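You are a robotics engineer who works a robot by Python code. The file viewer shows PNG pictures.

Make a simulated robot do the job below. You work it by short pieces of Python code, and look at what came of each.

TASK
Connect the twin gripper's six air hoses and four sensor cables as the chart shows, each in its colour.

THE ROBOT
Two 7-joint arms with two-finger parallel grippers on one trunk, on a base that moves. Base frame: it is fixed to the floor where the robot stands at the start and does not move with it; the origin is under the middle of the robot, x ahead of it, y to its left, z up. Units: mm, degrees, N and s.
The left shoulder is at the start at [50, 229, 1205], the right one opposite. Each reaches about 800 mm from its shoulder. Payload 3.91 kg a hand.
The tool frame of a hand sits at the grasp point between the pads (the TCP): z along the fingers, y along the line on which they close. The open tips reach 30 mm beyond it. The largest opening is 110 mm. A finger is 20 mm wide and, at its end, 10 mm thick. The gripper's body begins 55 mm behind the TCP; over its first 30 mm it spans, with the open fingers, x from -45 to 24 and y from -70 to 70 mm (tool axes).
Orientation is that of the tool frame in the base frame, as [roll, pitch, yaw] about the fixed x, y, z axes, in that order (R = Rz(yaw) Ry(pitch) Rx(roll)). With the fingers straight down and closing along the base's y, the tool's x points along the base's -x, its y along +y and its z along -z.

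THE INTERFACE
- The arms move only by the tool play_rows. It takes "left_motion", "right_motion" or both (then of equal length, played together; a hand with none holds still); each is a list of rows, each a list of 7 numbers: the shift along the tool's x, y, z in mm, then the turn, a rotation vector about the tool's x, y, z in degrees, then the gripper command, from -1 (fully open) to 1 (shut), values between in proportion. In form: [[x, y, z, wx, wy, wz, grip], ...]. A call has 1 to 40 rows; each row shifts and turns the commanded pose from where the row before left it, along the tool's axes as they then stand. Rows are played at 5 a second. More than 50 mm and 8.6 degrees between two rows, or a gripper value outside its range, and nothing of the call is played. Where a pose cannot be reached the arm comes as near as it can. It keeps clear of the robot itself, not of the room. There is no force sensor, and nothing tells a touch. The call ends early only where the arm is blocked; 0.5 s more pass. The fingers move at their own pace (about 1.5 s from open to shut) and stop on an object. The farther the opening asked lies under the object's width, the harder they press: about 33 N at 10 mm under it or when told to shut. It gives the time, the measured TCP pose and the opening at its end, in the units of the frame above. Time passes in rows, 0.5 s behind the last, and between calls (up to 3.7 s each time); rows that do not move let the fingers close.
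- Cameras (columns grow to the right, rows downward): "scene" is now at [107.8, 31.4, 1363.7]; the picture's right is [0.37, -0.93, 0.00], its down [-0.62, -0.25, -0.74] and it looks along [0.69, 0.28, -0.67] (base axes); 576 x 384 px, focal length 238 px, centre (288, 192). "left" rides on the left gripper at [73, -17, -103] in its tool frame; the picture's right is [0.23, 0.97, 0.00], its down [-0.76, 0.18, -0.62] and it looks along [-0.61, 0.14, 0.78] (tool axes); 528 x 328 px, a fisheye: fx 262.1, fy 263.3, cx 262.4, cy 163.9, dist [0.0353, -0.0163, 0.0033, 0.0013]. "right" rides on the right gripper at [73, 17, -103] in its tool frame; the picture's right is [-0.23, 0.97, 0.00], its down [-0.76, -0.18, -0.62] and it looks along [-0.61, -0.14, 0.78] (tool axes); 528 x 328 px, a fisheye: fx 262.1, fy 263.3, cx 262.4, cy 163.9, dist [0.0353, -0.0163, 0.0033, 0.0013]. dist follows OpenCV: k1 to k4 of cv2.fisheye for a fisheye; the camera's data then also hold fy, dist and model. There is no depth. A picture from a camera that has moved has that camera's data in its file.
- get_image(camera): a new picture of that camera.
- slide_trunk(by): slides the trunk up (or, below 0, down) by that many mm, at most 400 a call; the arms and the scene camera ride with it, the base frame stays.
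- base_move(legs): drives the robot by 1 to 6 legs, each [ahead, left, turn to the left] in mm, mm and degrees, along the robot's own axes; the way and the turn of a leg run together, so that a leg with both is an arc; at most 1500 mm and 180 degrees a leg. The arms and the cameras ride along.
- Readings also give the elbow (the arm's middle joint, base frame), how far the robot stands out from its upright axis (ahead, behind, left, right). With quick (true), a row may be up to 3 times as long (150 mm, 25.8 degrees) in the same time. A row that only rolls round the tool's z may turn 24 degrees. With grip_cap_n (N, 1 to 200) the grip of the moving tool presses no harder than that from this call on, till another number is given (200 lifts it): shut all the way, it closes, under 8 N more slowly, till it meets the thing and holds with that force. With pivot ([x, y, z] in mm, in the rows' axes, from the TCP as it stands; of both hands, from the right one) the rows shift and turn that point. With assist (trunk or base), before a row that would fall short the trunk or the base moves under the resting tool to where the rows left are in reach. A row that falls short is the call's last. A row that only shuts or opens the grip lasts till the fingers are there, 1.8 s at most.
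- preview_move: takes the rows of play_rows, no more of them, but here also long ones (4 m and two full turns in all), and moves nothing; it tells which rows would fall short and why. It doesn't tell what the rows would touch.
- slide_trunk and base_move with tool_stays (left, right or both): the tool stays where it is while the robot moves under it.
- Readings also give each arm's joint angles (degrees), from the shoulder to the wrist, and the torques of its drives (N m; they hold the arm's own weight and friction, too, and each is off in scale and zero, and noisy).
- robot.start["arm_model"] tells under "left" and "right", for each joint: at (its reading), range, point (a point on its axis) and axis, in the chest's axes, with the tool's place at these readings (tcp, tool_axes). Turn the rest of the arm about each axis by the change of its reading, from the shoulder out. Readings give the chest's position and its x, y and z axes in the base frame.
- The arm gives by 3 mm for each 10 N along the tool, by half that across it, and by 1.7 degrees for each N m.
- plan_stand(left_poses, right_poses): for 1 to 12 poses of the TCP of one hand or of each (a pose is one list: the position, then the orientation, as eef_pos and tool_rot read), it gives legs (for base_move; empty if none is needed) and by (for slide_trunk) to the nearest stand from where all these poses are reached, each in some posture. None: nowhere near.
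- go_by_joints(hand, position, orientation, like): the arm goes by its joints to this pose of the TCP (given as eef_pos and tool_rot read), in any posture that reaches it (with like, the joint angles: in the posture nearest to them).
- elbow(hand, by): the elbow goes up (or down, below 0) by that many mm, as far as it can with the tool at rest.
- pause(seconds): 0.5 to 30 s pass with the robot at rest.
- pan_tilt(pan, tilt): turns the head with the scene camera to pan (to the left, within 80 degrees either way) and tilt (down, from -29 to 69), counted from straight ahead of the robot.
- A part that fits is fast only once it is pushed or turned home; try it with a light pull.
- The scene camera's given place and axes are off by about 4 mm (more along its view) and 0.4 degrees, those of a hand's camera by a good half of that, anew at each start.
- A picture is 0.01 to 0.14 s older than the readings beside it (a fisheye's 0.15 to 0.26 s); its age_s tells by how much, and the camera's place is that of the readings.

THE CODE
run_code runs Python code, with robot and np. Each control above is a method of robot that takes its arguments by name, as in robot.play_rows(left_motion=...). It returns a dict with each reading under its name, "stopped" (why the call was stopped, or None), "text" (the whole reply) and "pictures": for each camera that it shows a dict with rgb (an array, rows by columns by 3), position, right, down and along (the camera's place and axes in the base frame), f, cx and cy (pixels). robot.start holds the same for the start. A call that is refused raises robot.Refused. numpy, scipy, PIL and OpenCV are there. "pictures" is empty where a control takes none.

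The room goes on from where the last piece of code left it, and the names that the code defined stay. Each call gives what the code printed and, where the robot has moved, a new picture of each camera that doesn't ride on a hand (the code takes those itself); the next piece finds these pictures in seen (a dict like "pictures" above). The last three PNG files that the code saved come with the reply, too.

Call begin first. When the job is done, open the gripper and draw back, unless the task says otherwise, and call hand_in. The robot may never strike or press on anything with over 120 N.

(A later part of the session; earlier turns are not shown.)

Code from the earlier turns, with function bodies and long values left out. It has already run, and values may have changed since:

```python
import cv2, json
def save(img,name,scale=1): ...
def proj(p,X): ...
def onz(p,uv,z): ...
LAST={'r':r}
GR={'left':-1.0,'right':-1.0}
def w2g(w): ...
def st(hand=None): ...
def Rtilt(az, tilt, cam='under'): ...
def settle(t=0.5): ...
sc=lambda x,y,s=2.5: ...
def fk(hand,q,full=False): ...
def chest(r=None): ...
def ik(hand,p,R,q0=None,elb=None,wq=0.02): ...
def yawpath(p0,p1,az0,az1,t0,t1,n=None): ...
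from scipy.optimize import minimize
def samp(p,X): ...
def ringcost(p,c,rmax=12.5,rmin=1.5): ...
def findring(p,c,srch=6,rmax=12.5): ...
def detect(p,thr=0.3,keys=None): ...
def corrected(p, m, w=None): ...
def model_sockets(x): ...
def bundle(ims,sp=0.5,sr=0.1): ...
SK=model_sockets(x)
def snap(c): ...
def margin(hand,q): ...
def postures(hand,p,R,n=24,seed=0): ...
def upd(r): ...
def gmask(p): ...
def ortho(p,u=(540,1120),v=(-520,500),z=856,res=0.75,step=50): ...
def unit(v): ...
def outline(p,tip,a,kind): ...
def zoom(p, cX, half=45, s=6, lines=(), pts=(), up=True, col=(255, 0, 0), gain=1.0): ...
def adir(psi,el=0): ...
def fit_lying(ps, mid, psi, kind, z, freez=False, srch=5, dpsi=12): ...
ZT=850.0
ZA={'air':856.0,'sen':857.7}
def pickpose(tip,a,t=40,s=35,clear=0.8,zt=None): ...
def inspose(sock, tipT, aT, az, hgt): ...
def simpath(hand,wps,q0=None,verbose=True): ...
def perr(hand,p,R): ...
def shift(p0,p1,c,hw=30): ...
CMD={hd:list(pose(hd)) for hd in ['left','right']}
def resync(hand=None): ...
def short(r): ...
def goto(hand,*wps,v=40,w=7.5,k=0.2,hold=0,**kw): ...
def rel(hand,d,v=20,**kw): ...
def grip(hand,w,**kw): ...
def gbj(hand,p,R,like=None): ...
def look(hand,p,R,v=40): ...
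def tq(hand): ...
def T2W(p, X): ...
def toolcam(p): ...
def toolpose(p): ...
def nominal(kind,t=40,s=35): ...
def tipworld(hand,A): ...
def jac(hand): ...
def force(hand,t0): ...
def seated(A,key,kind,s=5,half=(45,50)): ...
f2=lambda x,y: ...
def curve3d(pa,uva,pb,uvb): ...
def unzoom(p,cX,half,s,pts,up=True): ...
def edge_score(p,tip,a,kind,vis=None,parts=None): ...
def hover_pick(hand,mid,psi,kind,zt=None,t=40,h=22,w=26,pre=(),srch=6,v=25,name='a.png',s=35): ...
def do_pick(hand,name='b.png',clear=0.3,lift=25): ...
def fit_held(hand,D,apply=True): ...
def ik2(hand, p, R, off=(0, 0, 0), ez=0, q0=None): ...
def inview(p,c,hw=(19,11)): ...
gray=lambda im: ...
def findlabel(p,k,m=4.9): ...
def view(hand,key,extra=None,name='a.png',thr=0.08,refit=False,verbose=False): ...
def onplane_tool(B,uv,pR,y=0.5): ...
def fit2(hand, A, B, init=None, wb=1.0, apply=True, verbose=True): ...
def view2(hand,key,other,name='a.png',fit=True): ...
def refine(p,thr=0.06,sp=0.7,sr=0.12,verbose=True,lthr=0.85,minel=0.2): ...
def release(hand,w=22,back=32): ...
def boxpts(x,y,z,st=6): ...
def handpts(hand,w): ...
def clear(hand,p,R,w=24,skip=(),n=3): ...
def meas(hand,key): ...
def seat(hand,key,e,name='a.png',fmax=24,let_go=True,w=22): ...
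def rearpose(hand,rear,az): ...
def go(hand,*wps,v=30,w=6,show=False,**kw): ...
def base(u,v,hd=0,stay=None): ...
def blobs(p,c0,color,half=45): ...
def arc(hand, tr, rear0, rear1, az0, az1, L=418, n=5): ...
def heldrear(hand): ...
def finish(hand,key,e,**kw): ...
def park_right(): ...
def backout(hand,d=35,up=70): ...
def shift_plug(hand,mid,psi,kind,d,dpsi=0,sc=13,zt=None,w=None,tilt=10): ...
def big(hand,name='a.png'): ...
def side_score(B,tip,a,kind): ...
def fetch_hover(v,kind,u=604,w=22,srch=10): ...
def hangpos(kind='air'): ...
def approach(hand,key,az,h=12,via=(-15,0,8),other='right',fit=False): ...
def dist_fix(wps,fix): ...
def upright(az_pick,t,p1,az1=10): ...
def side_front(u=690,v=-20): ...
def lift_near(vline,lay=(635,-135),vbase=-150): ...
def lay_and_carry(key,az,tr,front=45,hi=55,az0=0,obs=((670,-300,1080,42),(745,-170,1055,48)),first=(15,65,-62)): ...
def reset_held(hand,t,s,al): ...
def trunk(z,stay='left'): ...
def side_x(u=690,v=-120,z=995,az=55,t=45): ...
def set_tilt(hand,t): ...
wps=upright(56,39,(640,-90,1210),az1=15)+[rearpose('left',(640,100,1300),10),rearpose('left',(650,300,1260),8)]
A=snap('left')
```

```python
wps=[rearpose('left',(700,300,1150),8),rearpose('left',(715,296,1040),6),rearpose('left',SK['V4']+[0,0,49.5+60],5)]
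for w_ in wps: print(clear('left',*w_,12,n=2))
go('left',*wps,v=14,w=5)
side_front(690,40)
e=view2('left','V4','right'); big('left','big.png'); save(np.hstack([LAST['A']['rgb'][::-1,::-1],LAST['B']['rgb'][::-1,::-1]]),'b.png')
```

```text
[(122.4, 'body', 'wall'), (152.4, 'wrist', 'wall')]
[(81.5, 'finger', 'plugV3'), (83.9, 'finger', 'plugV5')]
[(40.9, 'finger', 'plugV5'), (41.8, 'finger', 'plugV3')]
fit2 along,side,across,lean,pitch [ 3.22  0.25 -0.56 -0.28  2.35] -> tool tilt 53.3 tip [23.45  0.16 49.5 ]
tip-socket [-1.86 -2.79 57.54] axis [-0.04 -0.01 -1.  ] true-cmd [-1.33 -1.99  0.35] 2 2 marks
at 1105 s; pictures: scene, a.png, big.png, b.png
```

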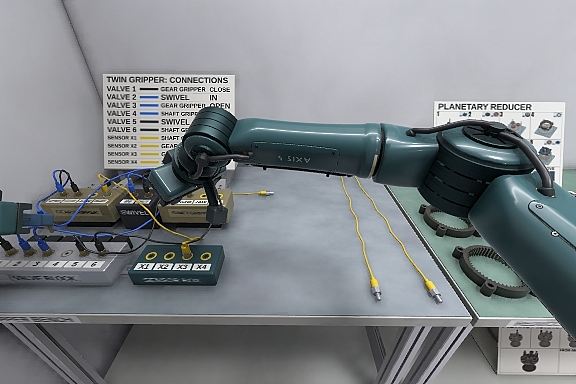

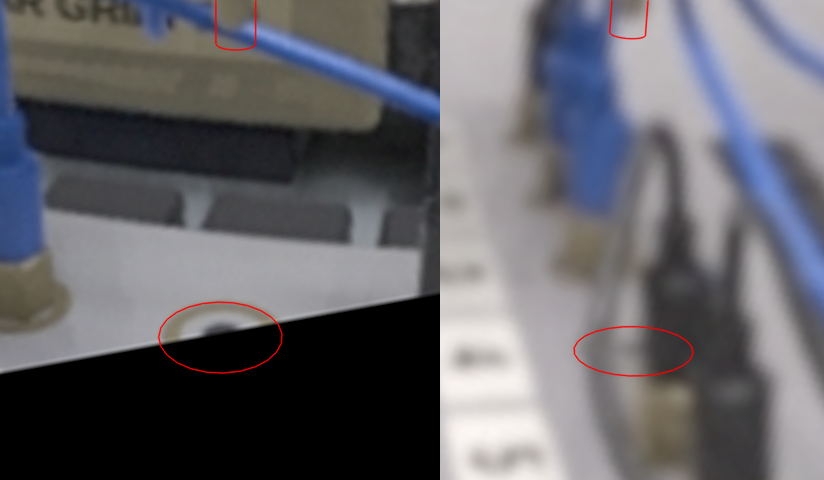

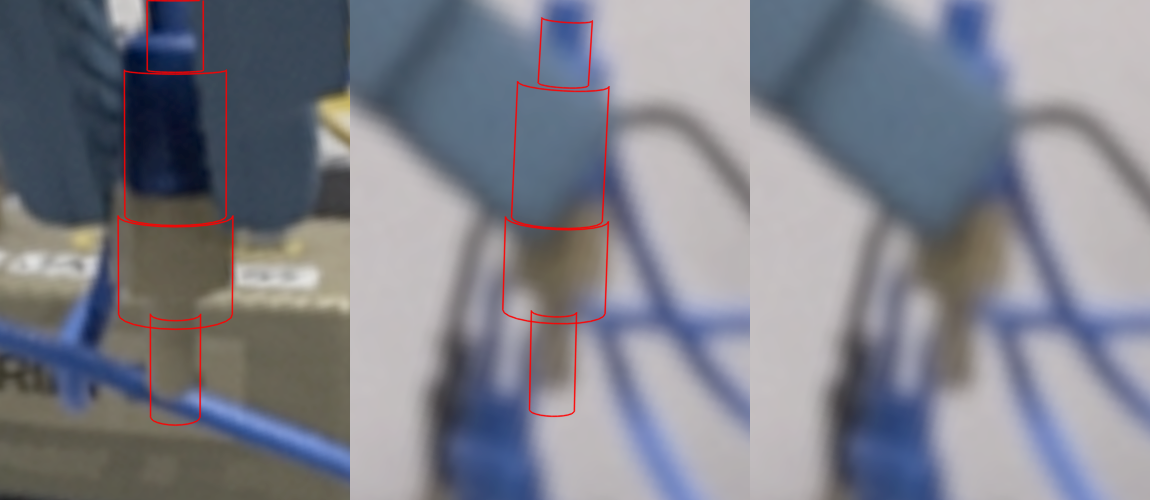

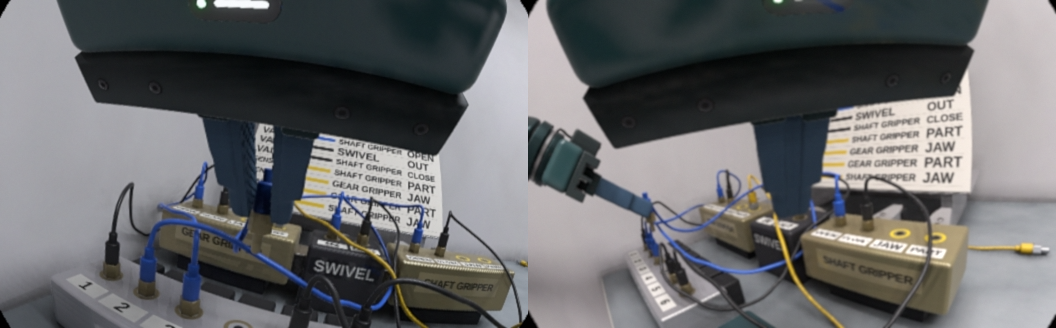

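```python
reset_held('left',39,35,-0.5); set_tilt('left',52)
e=approach('left','V4',5,h=9,via=(-7,0,6),fit=False); big('left','big.png')
print(fit2('left',LAST['A'],LAST['B'],apply=False))
```

```text
[(5.6, 'finger', 'plugV5'), (6.9, 'finger', 'valve'), (10.1, 'finger', 'plugV3')]
tip-socket [0.55 1.51 6.9 ] axis [-0.01  0.   -1.  ] true-cmd [-0.46 -0.52 -1.58] 4 2 marks
fit2 along,side,across,lean,pitch [-0.27  1.04 -1.95 -0.34 -2.47] -> tool tilt 49.5 tip [19.    0.93 49.64]
(array([19.  ,  0.93, 49.64]), array([ 0.76, -0.01,  0.65]))
at 1108 s; pictures: scene, a.png, big.png
```

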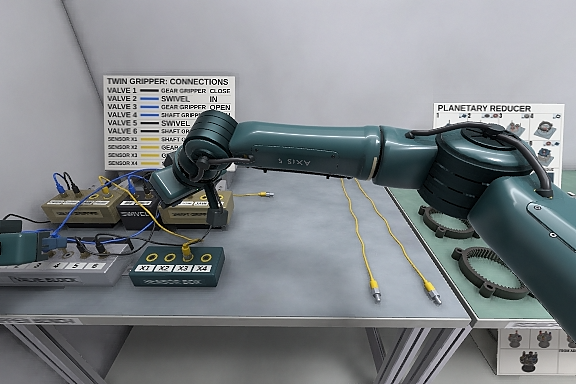

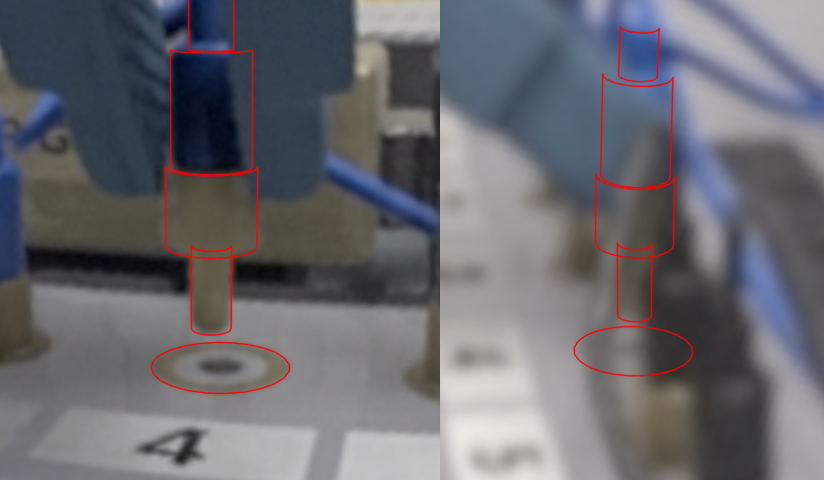

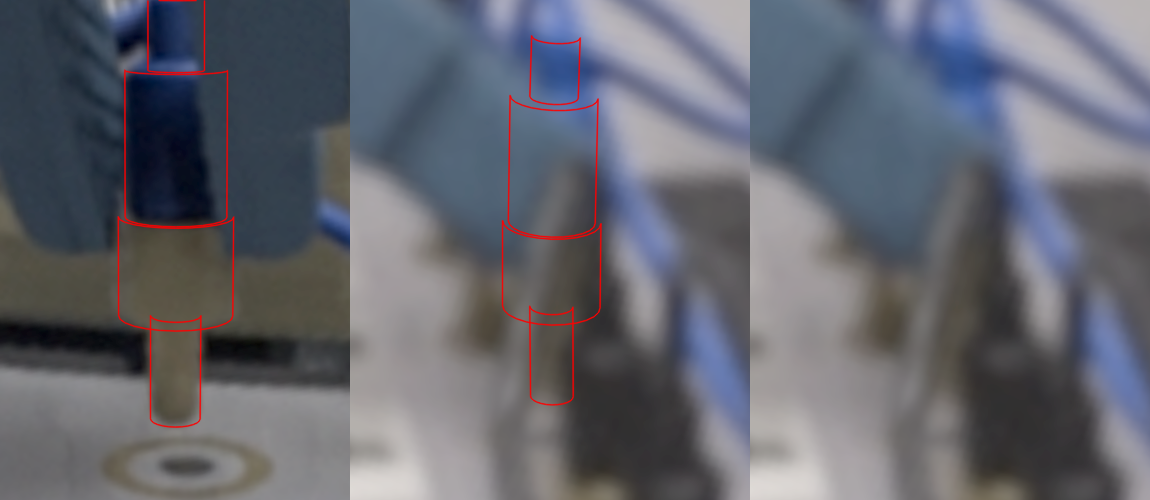

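```python
ok=seat('left','V4',e,w=19); print(ok)
```

```text
above [ 0.56 -0.47  4.78] 3
entered [ 0.42  0.02 -3.49] F [ 1.05 -0.39  4.43] 3
push [ 0.75 -0.12 -8.26] give 6.3 F [ 0.11  1.58 10.51] 2
push [  0.31  -0.01 -12.64] give 6.9 F [ 0.39  1.95 10.45] 2
push [  1.06  -0.07 -12.75] give 10.6 F [ 0.08  2.16 16.27] 2
held: along, side, lean [-0.2   0.54  0.88] 6.5
pull [ -0.1   -0.04 -12.63] give -2.1 F [ 3.95 -0.51 -4.33] 2
SEATED V4 5
True
at 1119 s; pictures: scene, a.png
```

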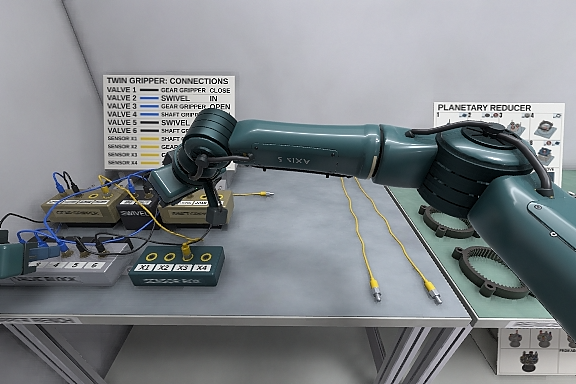

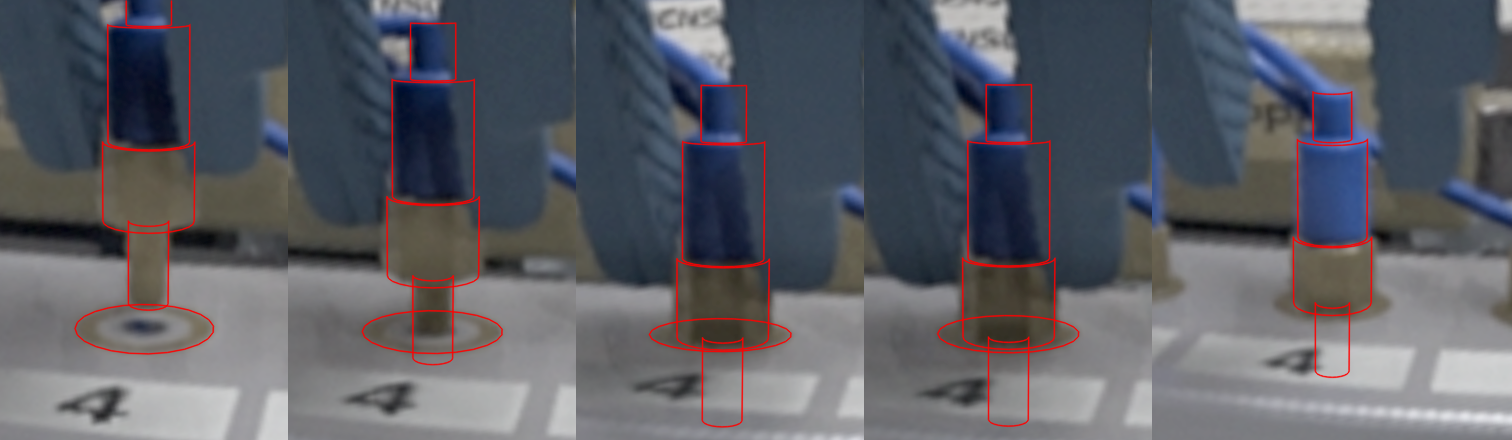

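```python
B1=refine(snap('right'),verbose=False)
backout('left',25,80); park_right()
GR['left']=w2g(100)
go('left',(np.array([720,290,1100.]),Rtilt(10,20)),(np.array([770,300,1090.]),Rtilt(15,5)),show=True); settle()
A1=refine(snap('left'),verbose=False)
go('left',(np.array([760,60,1080.]),Rtilt(10,-5))); settle(); A2=refine(snap('left'),verbose=False)
print(len(A1.get('marks',[])),len(A2.get('marks',[])))
save(cv2.resize(A1['rgb'][::-1,::-1],None,fx=2,fy=2,interpolation=cv2.INTER_CUBIC),'a.png');save(cv2.resize(A2['rgb'][::-1,::-1],None,fx=2,fy=2,interpolation=cv2.INTER_CUBIC),'b.png')
save(cv2.resize(B1['rgb'][::-1,::-1],None,fx=2,fy=2,interpolation=cv2.INTER_CUBIC),'c.png')
```

```text
[ 720.  290. 1100.] q [ 116.   63.  -95.   77.  -90.   92. -157.] err 0.0 elb [ 380.  332. 1171.] wr [ 656.  279. 1278.]
[ 770.  300. 1090.] q [ 111.   41.  -96.   36.  -87.  102. -170.] err 0.0 elb [ 470.  252. 1190.] wr [ 754.  296. 1279.]
8 6
at 1131 s; pictures: scene, a.png, b.png, c.png
```

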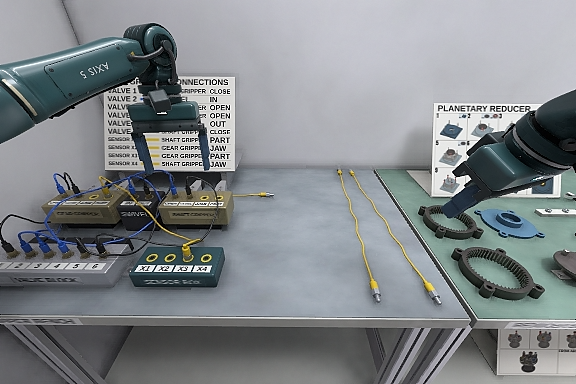

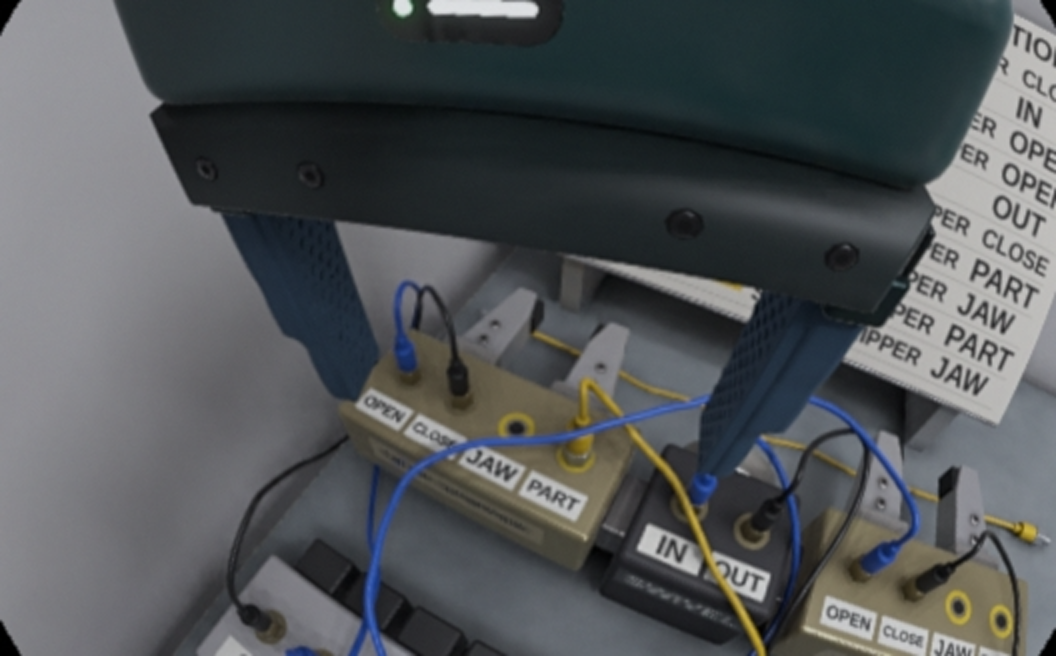

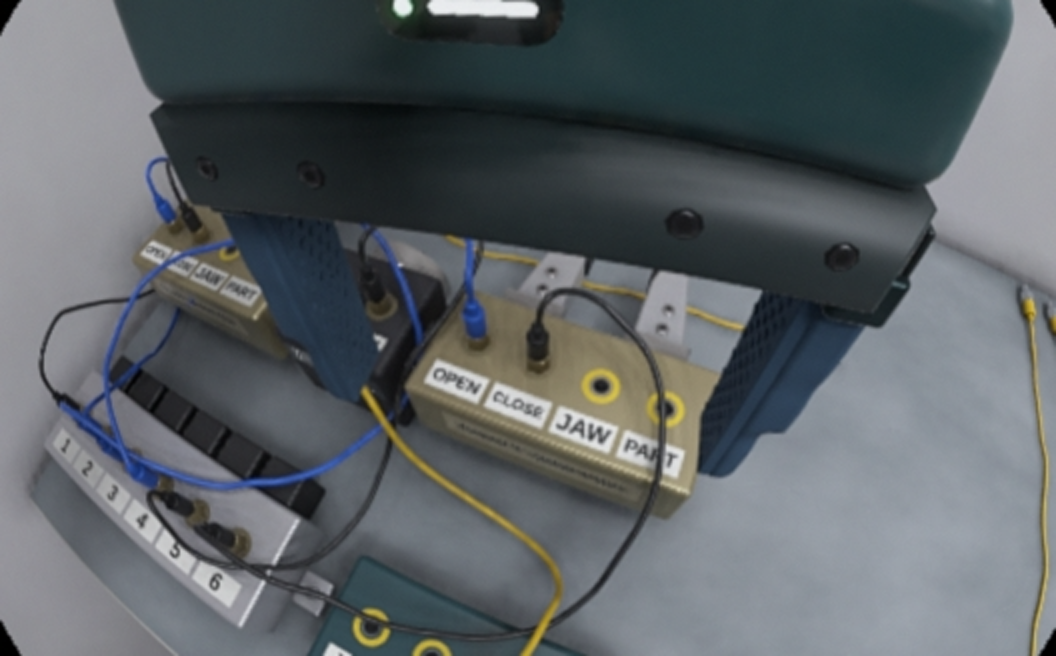

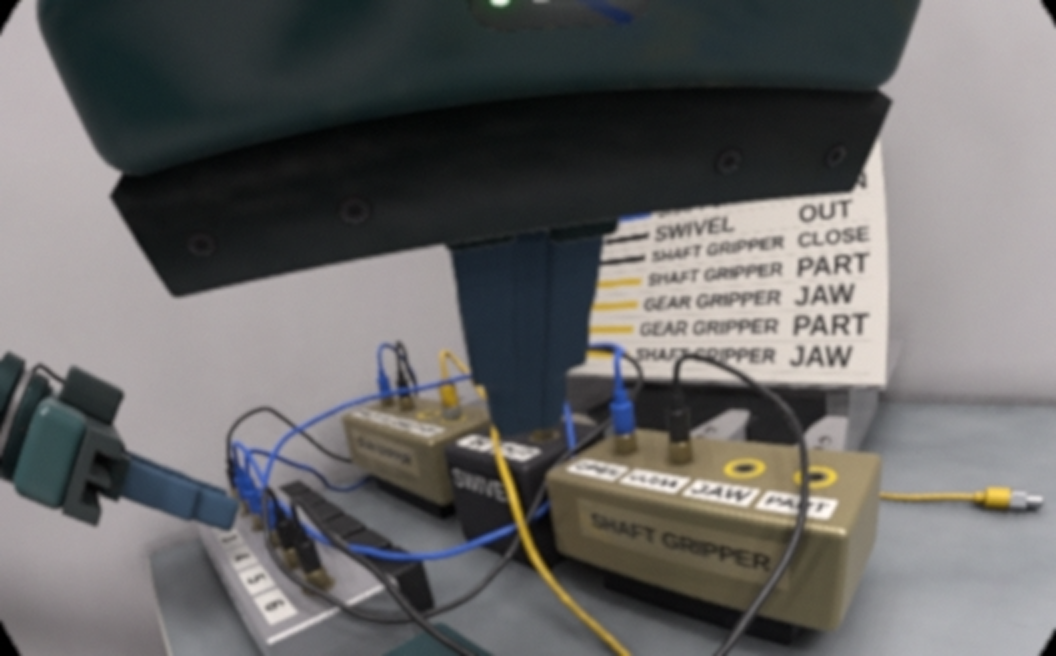

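```python
fl=lambda P:[(527.25-x/2,327.25-y/2) for x,y in P]
np.set_printoptions(suppress=True,precision=1)
bA1=[(380,650),(370,600),(385,530),(410,475),(450,450),(500,441),(560,437),(620,421),(680,405)]
bB1=[(268,490),(272,460),(295,430),(335,408),(390,392),(440,382),(470,378)]
bA2=[(140,470),(115,430),(107,380),(115,325),(140,285),(180,256),(230,243)]
print(curve3d(A1,fl(bA1),B1,fl(bB1))); print(curve3d(A1,fl(bA1[:6]),A2,fl(bA2)))
kA2=[(538,320),(548,297),(575,290),(610,310),(645,350),(660,400),(660,460),(645,515),(615,570),(575,608),(530,632),(480,637),(430,631),(375,618),(320,595),(270,572),(235,550)]
kB1=[(678,400),(680,368),(700,355),(740,370),(780,402),(803,440),(808,490),(797,545),(770,595),(725,650)]
print(curve3d(A2,fl(kA2[:9]),B1,fl(kB1)))
S=refine(snap('scene'),verbose=False); print(len(S.get('marks',[])))
save(cv2.resize(S['rgb'][160:300,0:280],None,fx=5,fy=5,interpolation=cv2.INTER_CUBIC),'a.png')
np.set_printoptions(suppress=True,precision=2)
```

```text
[[694.9 331.9 943.5   0.1]
 [711.7 347.8 947.9   0.2]
 [743.1 359.6 954.    0.3]
 [773.1 365.4 955.7   0.1]
 [794.6 355.3 957.4   0.2]
 [810.  334.8 960.8   0.1]
 [824.7 308.7 963.9   0.3]
 [848.  285.5 963.7   0.2]
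 [858.5 260.1 981.3  16.6]]
[[694.9 331.8 943.8   0.2]
 [711.7 347.8 947.9   0.4]
 [742.3 358.  957.8   0.4]
 [773.1 365.4 955.7   0.2]
 [796.1 356.6 954.    0.3]
 [811.5 335.8 957.8   0.1]]
[[842.8  91.  963.9   0.1]
 [846.2  86.9 981.4   0.2]
 [854.3  75.7 982.9   0.2]
 [854.3  56.6 975.9   0. ]
 [847.1  33.8 962.6   0.1]
 [824.5  18.7 959.3   0.1]
 [783.2  12.4 987.2   0.1]
 [778.    5.2 923.3   0.2]
 [747.6   9.4 913.8   0.2]]
0
at 1131 s; pictures: a.png
```

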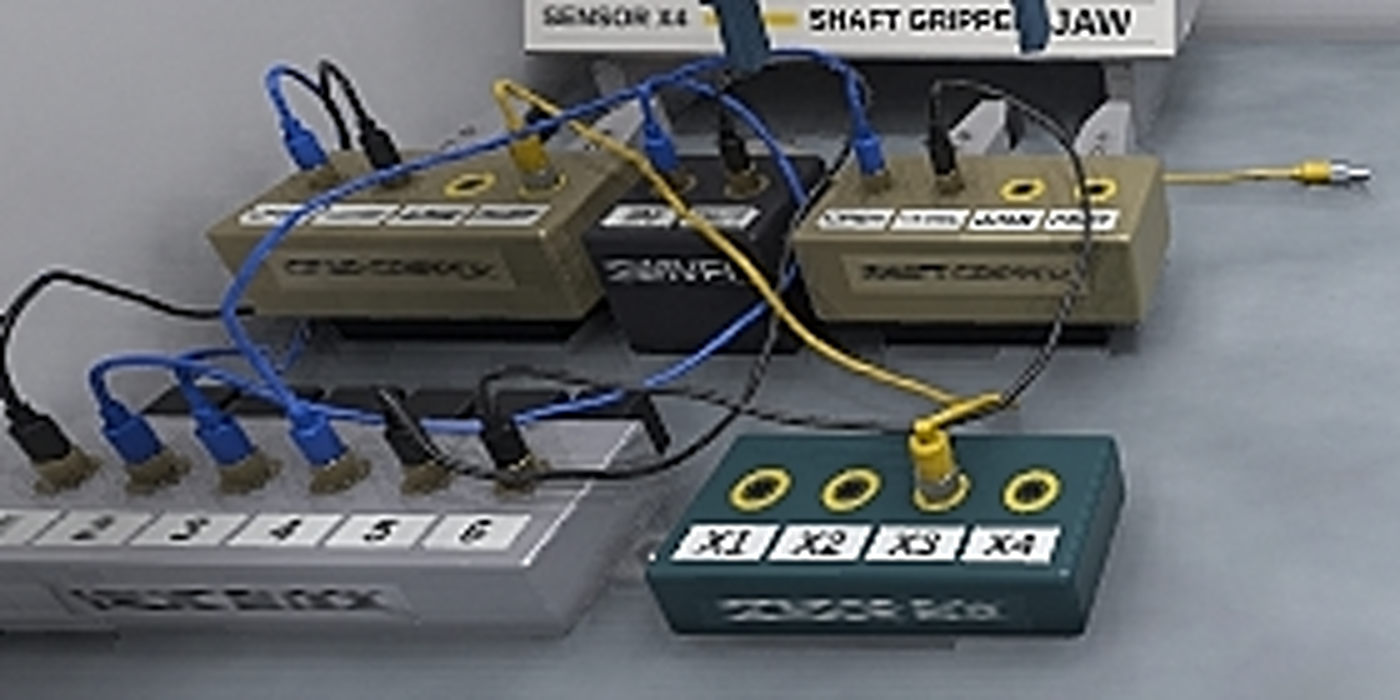

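```python
kS=[(490,420),(485,385),(520,370),(600,378),(700,395),(800,415),(900,428),(1000,403),(1050,350),(1078,280),(1088,210),(1070,140),(1020,100),(965,83),(938,90),(940,140)]
kS=[((x+.5)/5-.5,160+(y+.5)/5-.5) for x,y in kS]
S=snap('scene')
for k_ in ('X1','X2','X4','SJ','SP','GJ'): print(k_,(proj(S,SK[k_])-[0,160]+.5)*5)
np.set_printoptions(suppress=True,precision=1)
print(curve3d(A2,fl(kA2),S,kS))
np.set_printoptions(suppress=True,precision=2)
```

```text
X1 [784.93 489.47]
X2 [873.42 490.01]
X4 [1050.68  491.11]
SJ [1039.55  193.11]
SP [1111.01  193.43]
GJ [496.69 190.73]
[[ 818.1   80.5 1002.7    0. ]
 [ 837.4   83.5  994.     0. ]
 [1099.   148.   656.9    0. ]
 [ 964.6   75.6  824.2    0. ]
 [ 852.5   34.   954.3    0.5]
 [ 814.8   19.6  977.1    0.7]
 [ 789.9   11.   970.8    0. ]
 [ 770.9    7.4  947.4    0. ]
 [ 723.    20.1 1055.5    0.1]
 [ 710.2   26.  1061.9    0. ]
 [ 702.5   37.5  905.3    0.2]
 [ 689.9   59.3  908.1    0.1]
 [ 682.    82.7  913.5    0.3]
 [ 675.8  107.6  925.4    0.3]
 [ 673.1  134.4  936.2    0.3]
 [ 670.4  159.2  945.7    0.2]
 [ 670.1  179.7  950.7    0. ]]
at 1131 s; pictures: none, as the robot has not moved
```

```python
kS2=[(x+4.0,y+0.3) for x,y in kS]
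np.set_printoptions(suppress=True,precision=1)
K=curve3d(A2,fl(kA2),S,kS2); print(K)
np.set_printoptions(suppress=True,precision=2)
```

```text
[[ 849.1   93.7  954.     0.5]
 [ 847.9   87.6  979.     0. ]
 [ 851.2   74.8  987.     0.1]
 [ 849.7   55.8  982.4    0.1]
 [ 887.6   34.8  900.4    0. ]
 [ 836.8   17.6  936.7    0. ]
 [ 806.     7.5  931.9    0.1]
 [ 777.8    5.2  924.     0. ]
 [ 747.8    9.3  912.3    0.1]
 [ 711.6   25.5 1044.2    0. ]
 [ 702.5   37.6  901.5    0.3]
 [ 689.8   59.7  904.7    0.3]
 [ 682.    82.5  914.2    0.2]
 [ 675.9  107.3  926.6    0.2]
 [ 673.2  133.8  937.6    0.1]
 [ 670.5  158.8  946.6    0. ]
 [ 670.1  179.4  951.1    0.1]]
at 1131 s; pictures: none, as the robot has not moved
```

```python
def fetch_sen(v,u=605,psi=180,srch=8,vb=None):
    GR['left']=w2g(28)
    go('left',(np.array([620,CMD['left'][0][1]*0.5,1120.]),Rtilt(15,10)))
    go('right',(np.array([500,chest()[0][1]-375,1090.]),Rtilt(0,10)))
    base(262,vb if vb is not None else min(-150,v+70))
    a=adir(psi); pp,RR=pickpose(np.array([u,v,857.3])+24*a,a,40,38.5)
    go('left',(pp+[0,30,110],Rtilt(psi+180,-30)))
    xx=hover_pick('left',(u,v),psi,'sen',w=28,srch=srch,s=38.5); st(); return xx
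xx=fetch_sen(-343)
```

```text
base [ 263.93 -268.79] 0.09999999999999787 [466.0, 295.0, 495.0, 600.0]
plug [ 614.33 -343.83  182.11] score 16.1 refined False true-cmd [ 0.24 -1.53  1.49]
left p [ 630.72 -344.38  904.  ] z [-0.64  0.   -0.76] x [-0.76 -0.    0.64] w 28.3 elb [ 619.42  -75.37 1079.3 ] q [84.3, -3.1, -93.2, 64.0, -56.9, 100.4, -110.8]
right p [ 574.62 -646.44 1090.1 ] z [ 0.18 -0.   -0.98] x [-0.98 -0.   -0.18] w 0.0 elb [ 337.96 -806.63 1126.  ] q [118.9, 88.5, -82.1, 124.9, -73.6, 111.4, -140.4]
at 1140 s; pictures: scene, a.png
```

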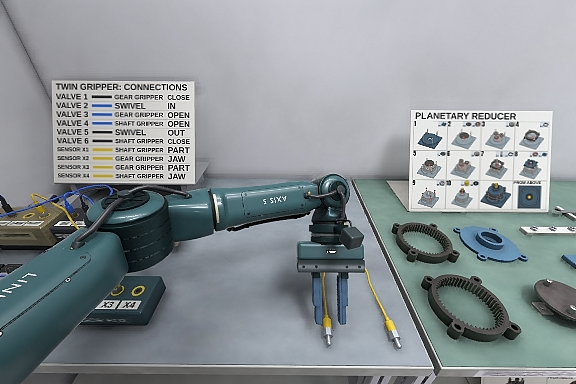

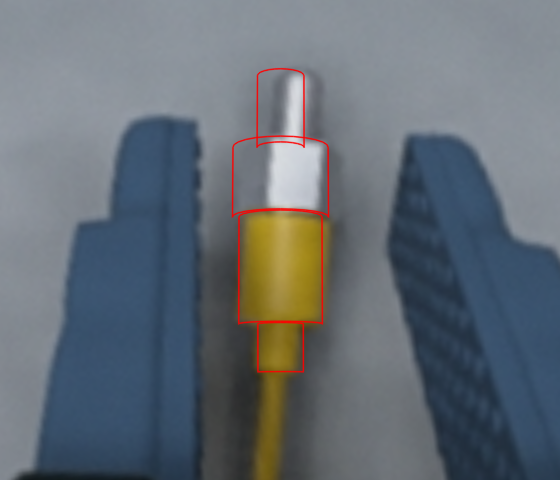

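```python
def refit(tipxy,rearxy,name='a.png'):
    k=LAST['pk']; A=k['A']; z=k['tip'][2]
    px=unzoom(A,k['tip']-28*k['a'],(70,60),4,[tipxy,rearxy],up=k['a'])
    P=[onz(A,q,z) for q in px]; a=unit(P[0]-P[1]); psi=np.degrees(np.arctan2(a[1],a[0])); mid=P[0]-25.3*a
    f=lambda x:-edge_score(A,np.array([x[0],x[1],z])+24*adir(x[2]),adir(x[2]),k['kind'])+0.3*((x[2]-psi)/1.0)**2
    s=minimize(f,np.r_[mid[:2],psi],method='Nelder-Mead',options=dict(initial_simplex=np.r_[mid[:2],psi]+np.r_[np.zeros((1,3)),np.diag([.4,.4,.8])]))
    a=adir(s.x[2]); tip=np.array([s.x[0],s.x[1],z])+24*a; print('clicked',mid[:2],psi,'fit',s.x,-s.fun)
    k.update(tip=tip,a=a); save(zoom(A,tip-28*a,(70,60),4,outline(A,tip,a,k['kind']),up=a),name)
refit((297,80),(276,371))
```

```text
clicked [ 615.59 -342.7 ] 177.9748316215387 fit [ 614.95 -342.52  177.61] 15.544021249183361
at 1140 s; pictures: a.png
```

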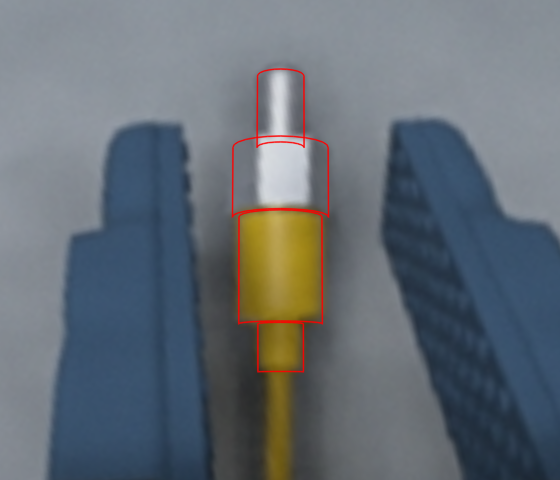

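```python
do_pick('left',clear=-1.0,name='b.png')
```

```text
F down [ 0.32 -0.28  0.27]
width 12.9 12.9
held: along, side, lean [0.03 0.66 0.08] 10.5
at 1144 s; pictures: scene, b.png
```

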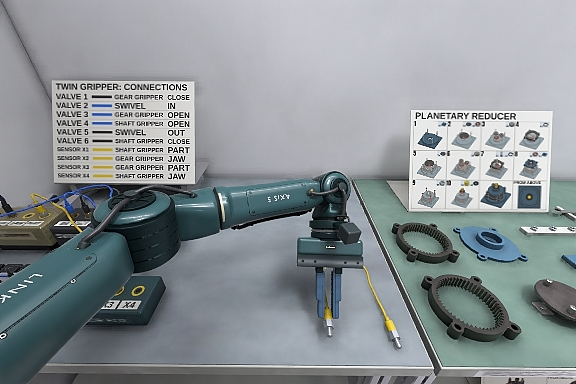

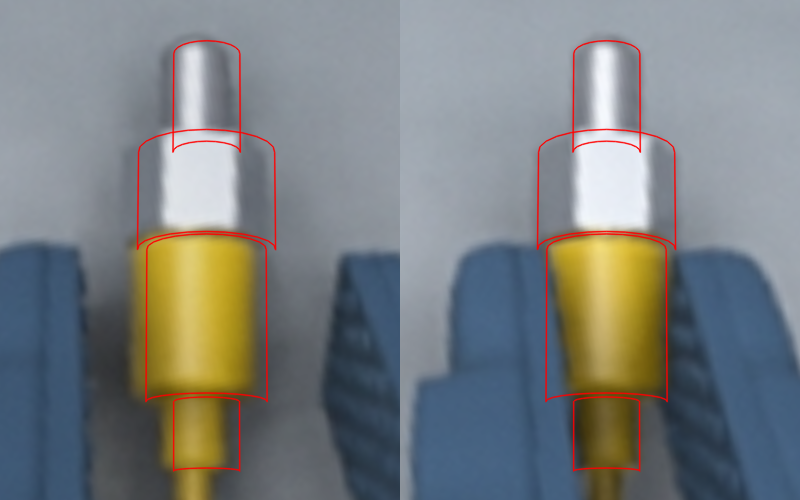

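```python
lift_near(-330,lay=(680,-285),vbase=-240); settle(5)
S,B,g=hangpos(); st(); print(g)
```

```text
base [ 193.39 -241.33] 0.29999999999999716 [598.0, 295.0, 295.0, 600.0]
held: along, side, lean [0.33 0.62 0.92] 10.6
left p [ 616.05 -291.74 1361.7 ] z [ 0.77 -0.   -0.64] x [-0.64  0.   -0.77] w 12.9 elb [ 448.88    6.92 1424.4 ] q [137.4, 6.2, -85.4, 89.1, -92.6, 93.9, -97.6]
right p [ 501.98 -615.62 1179.4 ] z [ 0.18 -0.   -0.98] x [-0.98 -0.   -0.18] w 0.0 elb [ 270.   -781.65 1209.6 ] q [117.1, 88.3, -79.9, 124.6, -73.4, 111.8, -140.3]
[ 679.63 -285.35  877.98]
at 1175 s; pictures: scene, b.png
```

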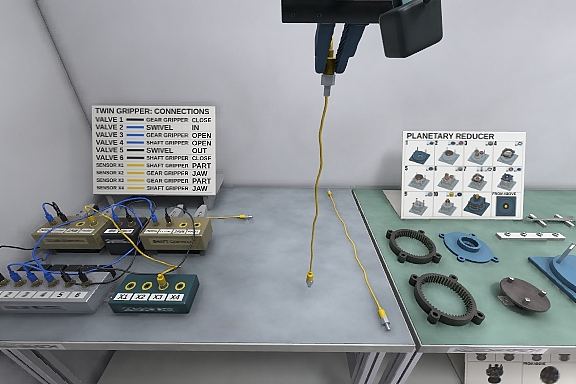

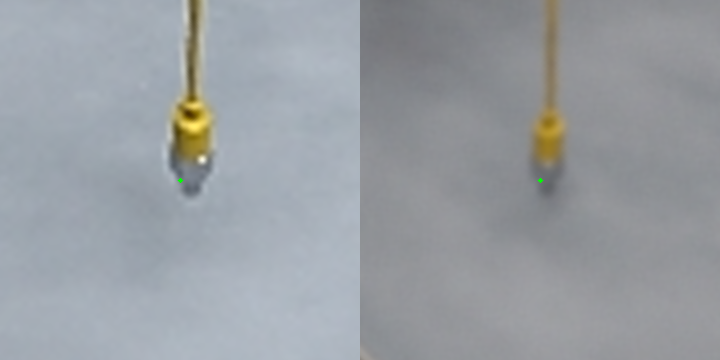

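```python
lay_and_carry('X2',8,(692,-240,857),front=20,hi=45,obs=((620,-330,1070,42),(655,-120,1000,52)),first=(25,60,-62))
st()
e=view2('left','X2','right'); big('left','big.png'); save(np.hstack([LAST['A']['rgb'][::-1,::-1],LAST['B']['rgb'][::-1,::-1]]),'b.png')
```

```text
left p [625.08  72.61 986.6 ] z [ 0.75  0.11 -0.65] x [-0.64 -0.09 -0.76] w 12.9 elb [ 300.95  292.64 1118.  ] q [108.5, 81.8, -108.3, 139.2, -135.8, 69.7, -105.6]
right p [ 655.24 -119.13 1000.  ] z [ 0.44  0.57 -0.69] x [-0.42 -0.55 -0.72] w 0.0 elb [ 544.53 -527.64 1131.9 ] q [95.5, 14.5, -90.9, 103.6, -117.3, 54.5, -131.9]
fit2 along,side,across,lean,pitch [ 0.76  0.78 -0.33  0.2   2.62] -> tool tilt 52.6 tip [25.41  0.84 49.89]
tip-socket [-20.15  -2.69  43.79] axis [-0.05  0.   -1.  ] true-cmd [ 0.28 -0.27 -0.43] 6 2 marks
at 1194 s; pictures: scene, a.png, big.png, b.png
```

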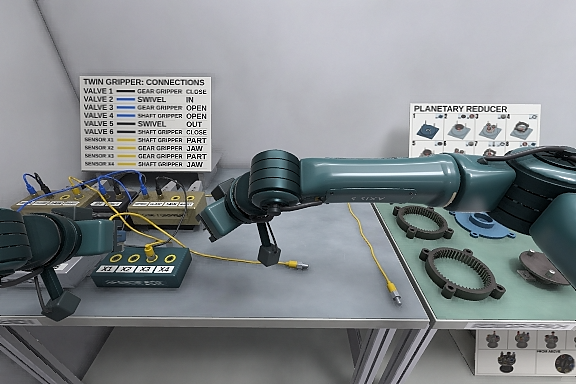

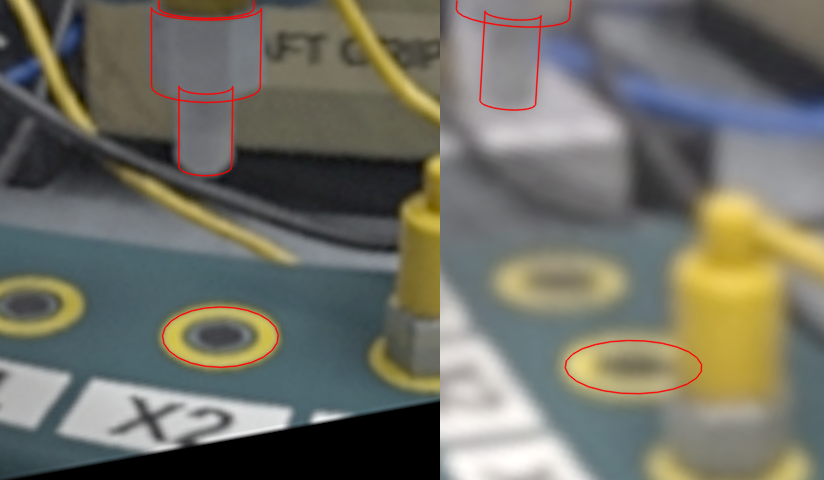

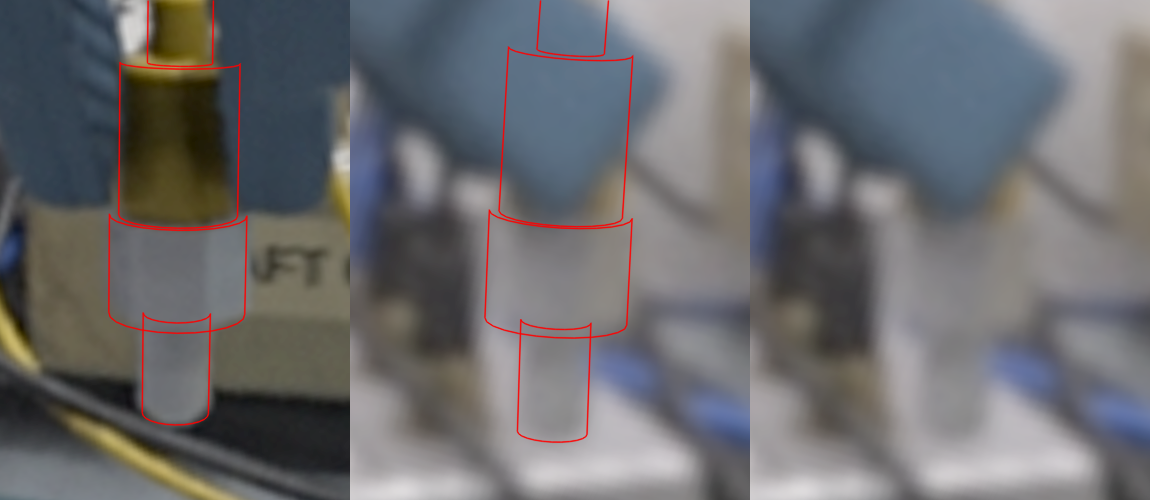

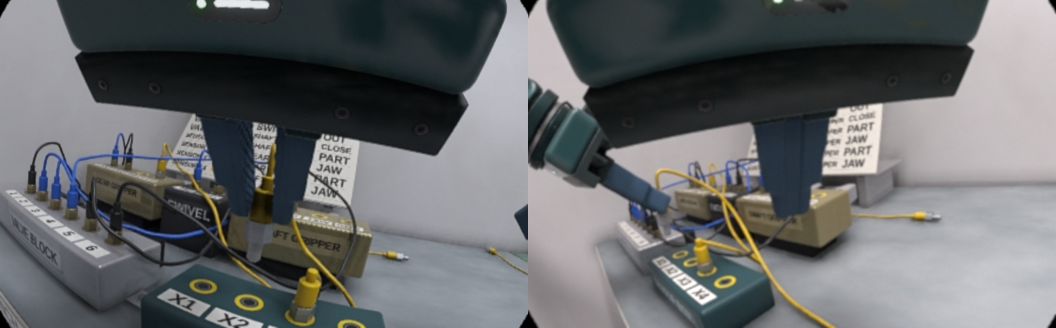

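```python
e=approach('left','X2',6,h=7,via=(-14,0,0),fit=False); big('left','big.png'); print(fit2('left',LAST['A'],LAST['B'],apply=False))
```

```text
[(7.1, 'finger', 'plugX3'), (11.7, 'finger', 'sbox'), (60.2, 'body', 'sbox')]
tip-socket [ 0.41 -0.97  5.46] axis [-0.  0. -1.] true-cmd [ 0.91 -1.5  -1.88] 4 2 marks
fit2 along,side,across,lean,pitch [-0.51  1.   -1.98  0.72 -3.87] -> tool tilt 48.7 tip [23.03  1.23 52.09]
(array([23.03,  1.23, 52.09]), array([0.75, 0.01, 0.66]))
at 1197 s; pictures: scene, a.png, big.png
```

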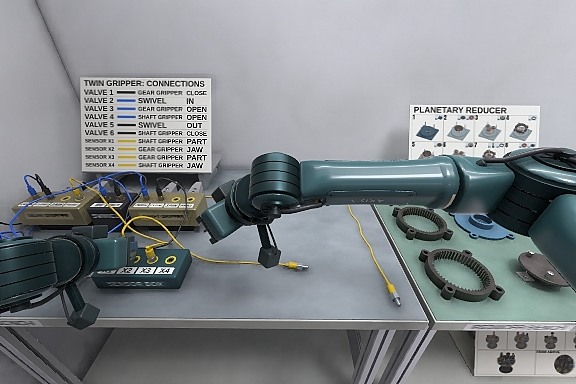

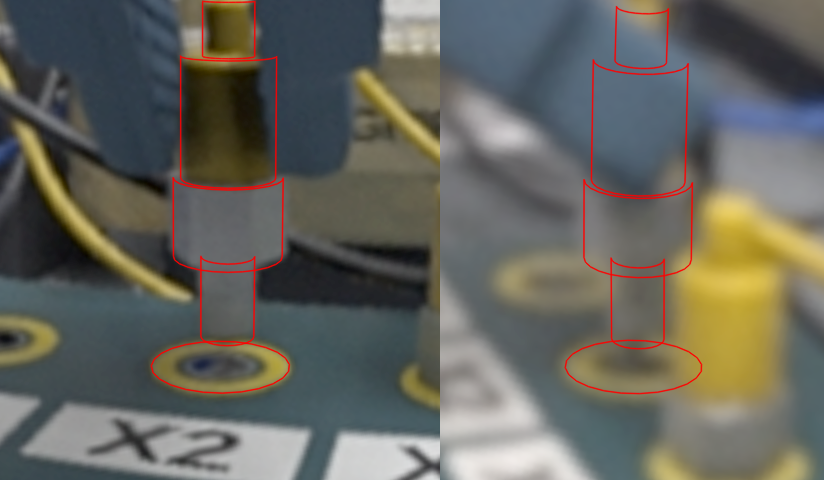

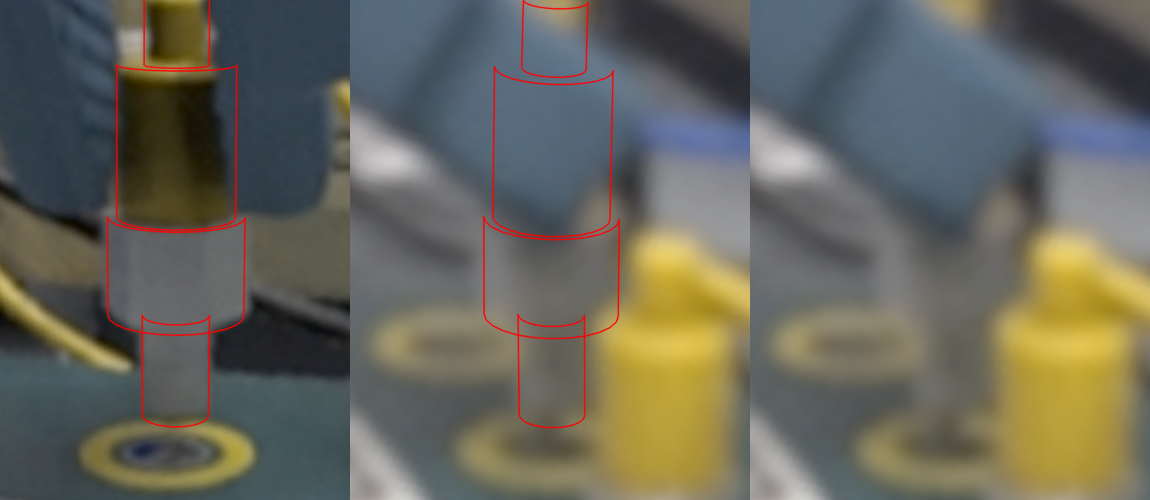

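```python
ok=seat('left','X2',e,w=19); print(ok); st('left')
```

```text
above [-0.2   0.68  3.95] 4
entered [ 0.07 -0.06 -3.34] F [ 0.72 -0.08  3.64] 5
push [ 0.08 -0.06 -8.02] give 6.6 F [-0.04  0.65  9.16] 4
push [  0.54  -0.24 -12.75] give 6.9 F [0.83 0.79 9.78] 2
push [  1.51  -0.21 -13.04] give 10.2 F [ 1.39  1.47 17.09] 2
held: along, side, lean [-0.67  0.99  0.24] 6.1
pull [  0.32  -0.21 -13.1 ] give -2.2 F [ 4.26 -0.97 -5.68] 4
SEATED X2 6
True
left p [616.38  74.24 947.4 ] z [ 0.79  0.08 -0.61] x [-0.6  -0.07 -0.79] w 21.9 elb [ 288.01  293.07 1109.1 ] q [99.0, 84.3, -111.3, 140.9, -151.4, 63.5, -99.9]
at 1208 s; pictures: scene, a.png
```

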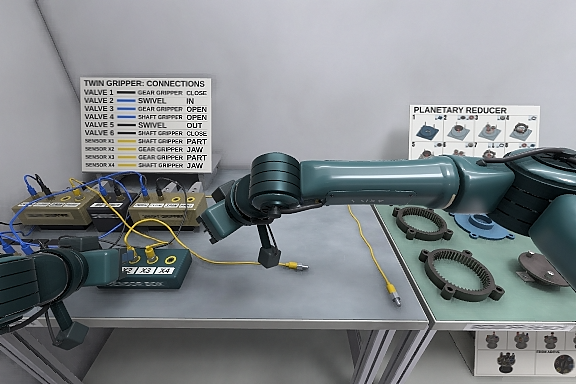

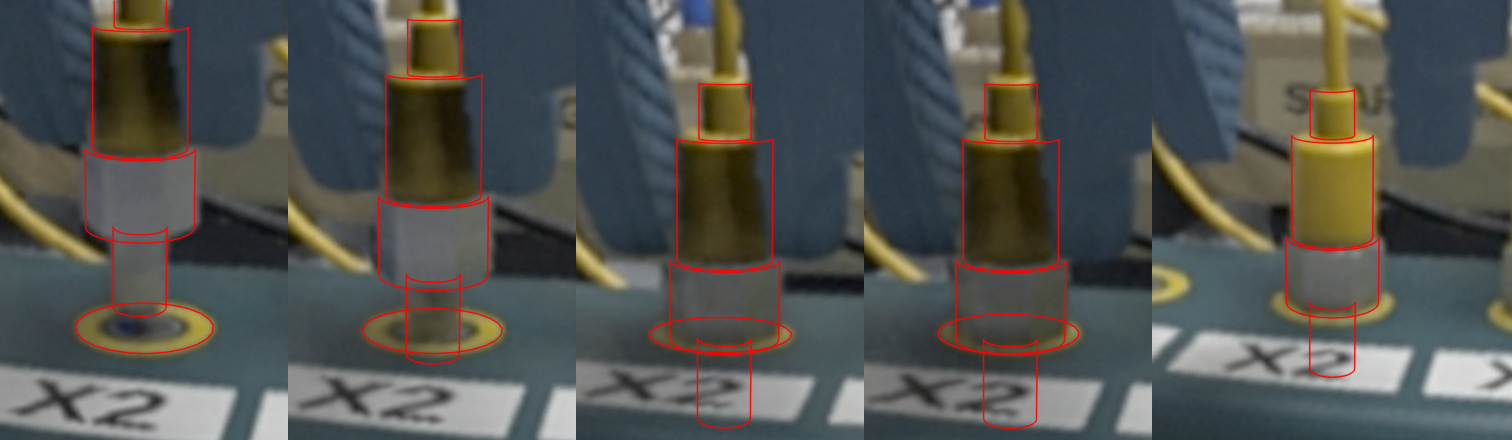

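```python
def up_front():
    p,R=CMD['left']; az=np.degrees(np.arctan2(R[1,2],R[0,2]))
    go('left',(p+[-6,0,25],R),(p+[0,0,100],Rtilt(az,42)),v=20)
up_front()
go('right',(np.array([620,-330,1080.]),Rtilt(42,40)),(np.array([560,-540,1090.]),Rtilt(15,20)))
S=snap('scene'); P=[onz(S,q,857) for q in ((309,268),(284,264))]; print(P)
a=unit(P[0]-P[1]); psi=np.degrees(np.arctan2(a[1],a[0])); mid=(P[0]+P[1])/2; print(psi,mid)
GR['left']=w2g(34)
go('left',(np.array([660,-60,1090.]),Rtilt(25,20)),(np.array([680,-160,1030.]),Rtilt(55,-10)),(np.array([mid[0]+8,mid[1]+20,945.]),Rtilt(psi+180,-36)),show=True)
settle(); A=refine(snap('left'),verbose=False)
save(ortho(A,(600,780),(-350,-170),857,0.3,20),'a.png')
```

```text
[array([ 674.4 , -286.53,  857.  ]), array([ 685.61, -230.11,  857.  ])]
-101.24176321773142 [ 680.01 -258.32  857.  ]
[ 660.  -60. 1090.] q [116.  41. -93. 106. -87.  98. -92.] err 0.0 elb [ 462.  175. 1219.] wr [ 601.  -87. 1269.]
[ 680. -160. 1030.] q [104.  26. -91.  82. -69.  93. -68.] err 0.0 elb [ 519.  105. 1180.] wr [ 699. -133. 1217.]
[ 688. -238.  945.] q [ 88.  26. -89.  83. -65.  66. -51.] err 0.0 elb [ 526.  109. 1099.] wr [ 710. -129. 1099.]
at 1218 s; pictures: scene, a.png
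```

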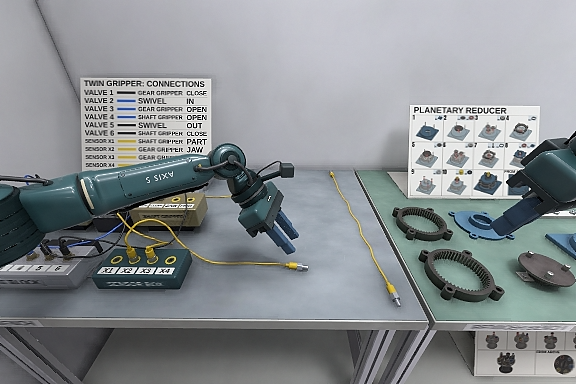

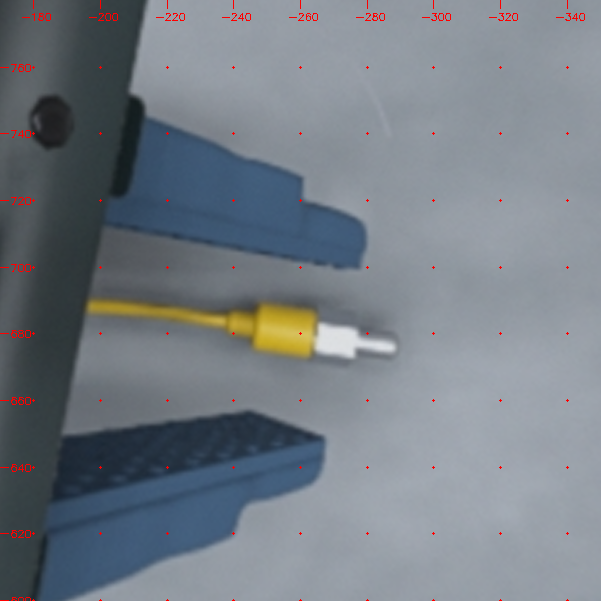

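```python
import functools
def hover_sen(mid,psi,t=40,s=38.5,srch=2.5,dpsi=3,h=22,w=28):
    z=ZA['sen']; a=adir(psi); tip=np.array([mid[0],mid[1],z])+24*a
    pp,RR=pickpose(tip,a,t,s); print(clear('left',pp,RR,w,n=2)); GR['left']=w2g(w)
    go('left',(pp+[0,0,h],RR),v=20); settle(); A=refine(snap('left'),verbose=False)
    tip,a,xx,sc_=fit_lying([A],mid,psi,'sen',z,srch=srch,dpsi=dpsi)
    print('plug',xx[:3],'score',round(sc_,1),'refined',A.get('w') is not None,'true-cmd',toolpose(A)[0]-CMD['left'][0])
    save(zoom(A,tip-28*a,(70,60),4,outline(A,tip,a,'sen'),up=a),'a.png')
    LAST['pk']=dict(tip=tip,a=a,kind='sen',zt=ZT,t=t,A=A,s=s)
hover_sen((679.5,-264.5),-98,t=42)
```

```text
[(37.5, 'body', 'table'), (80.2, 'wrist', 'table')]
plug [ 680.39 -265.22  -95.06] score 17.1 refined False true-cmd [ 1.61 -1.41 -0.79]
at 1219 s; pictures: scene, a.png
```

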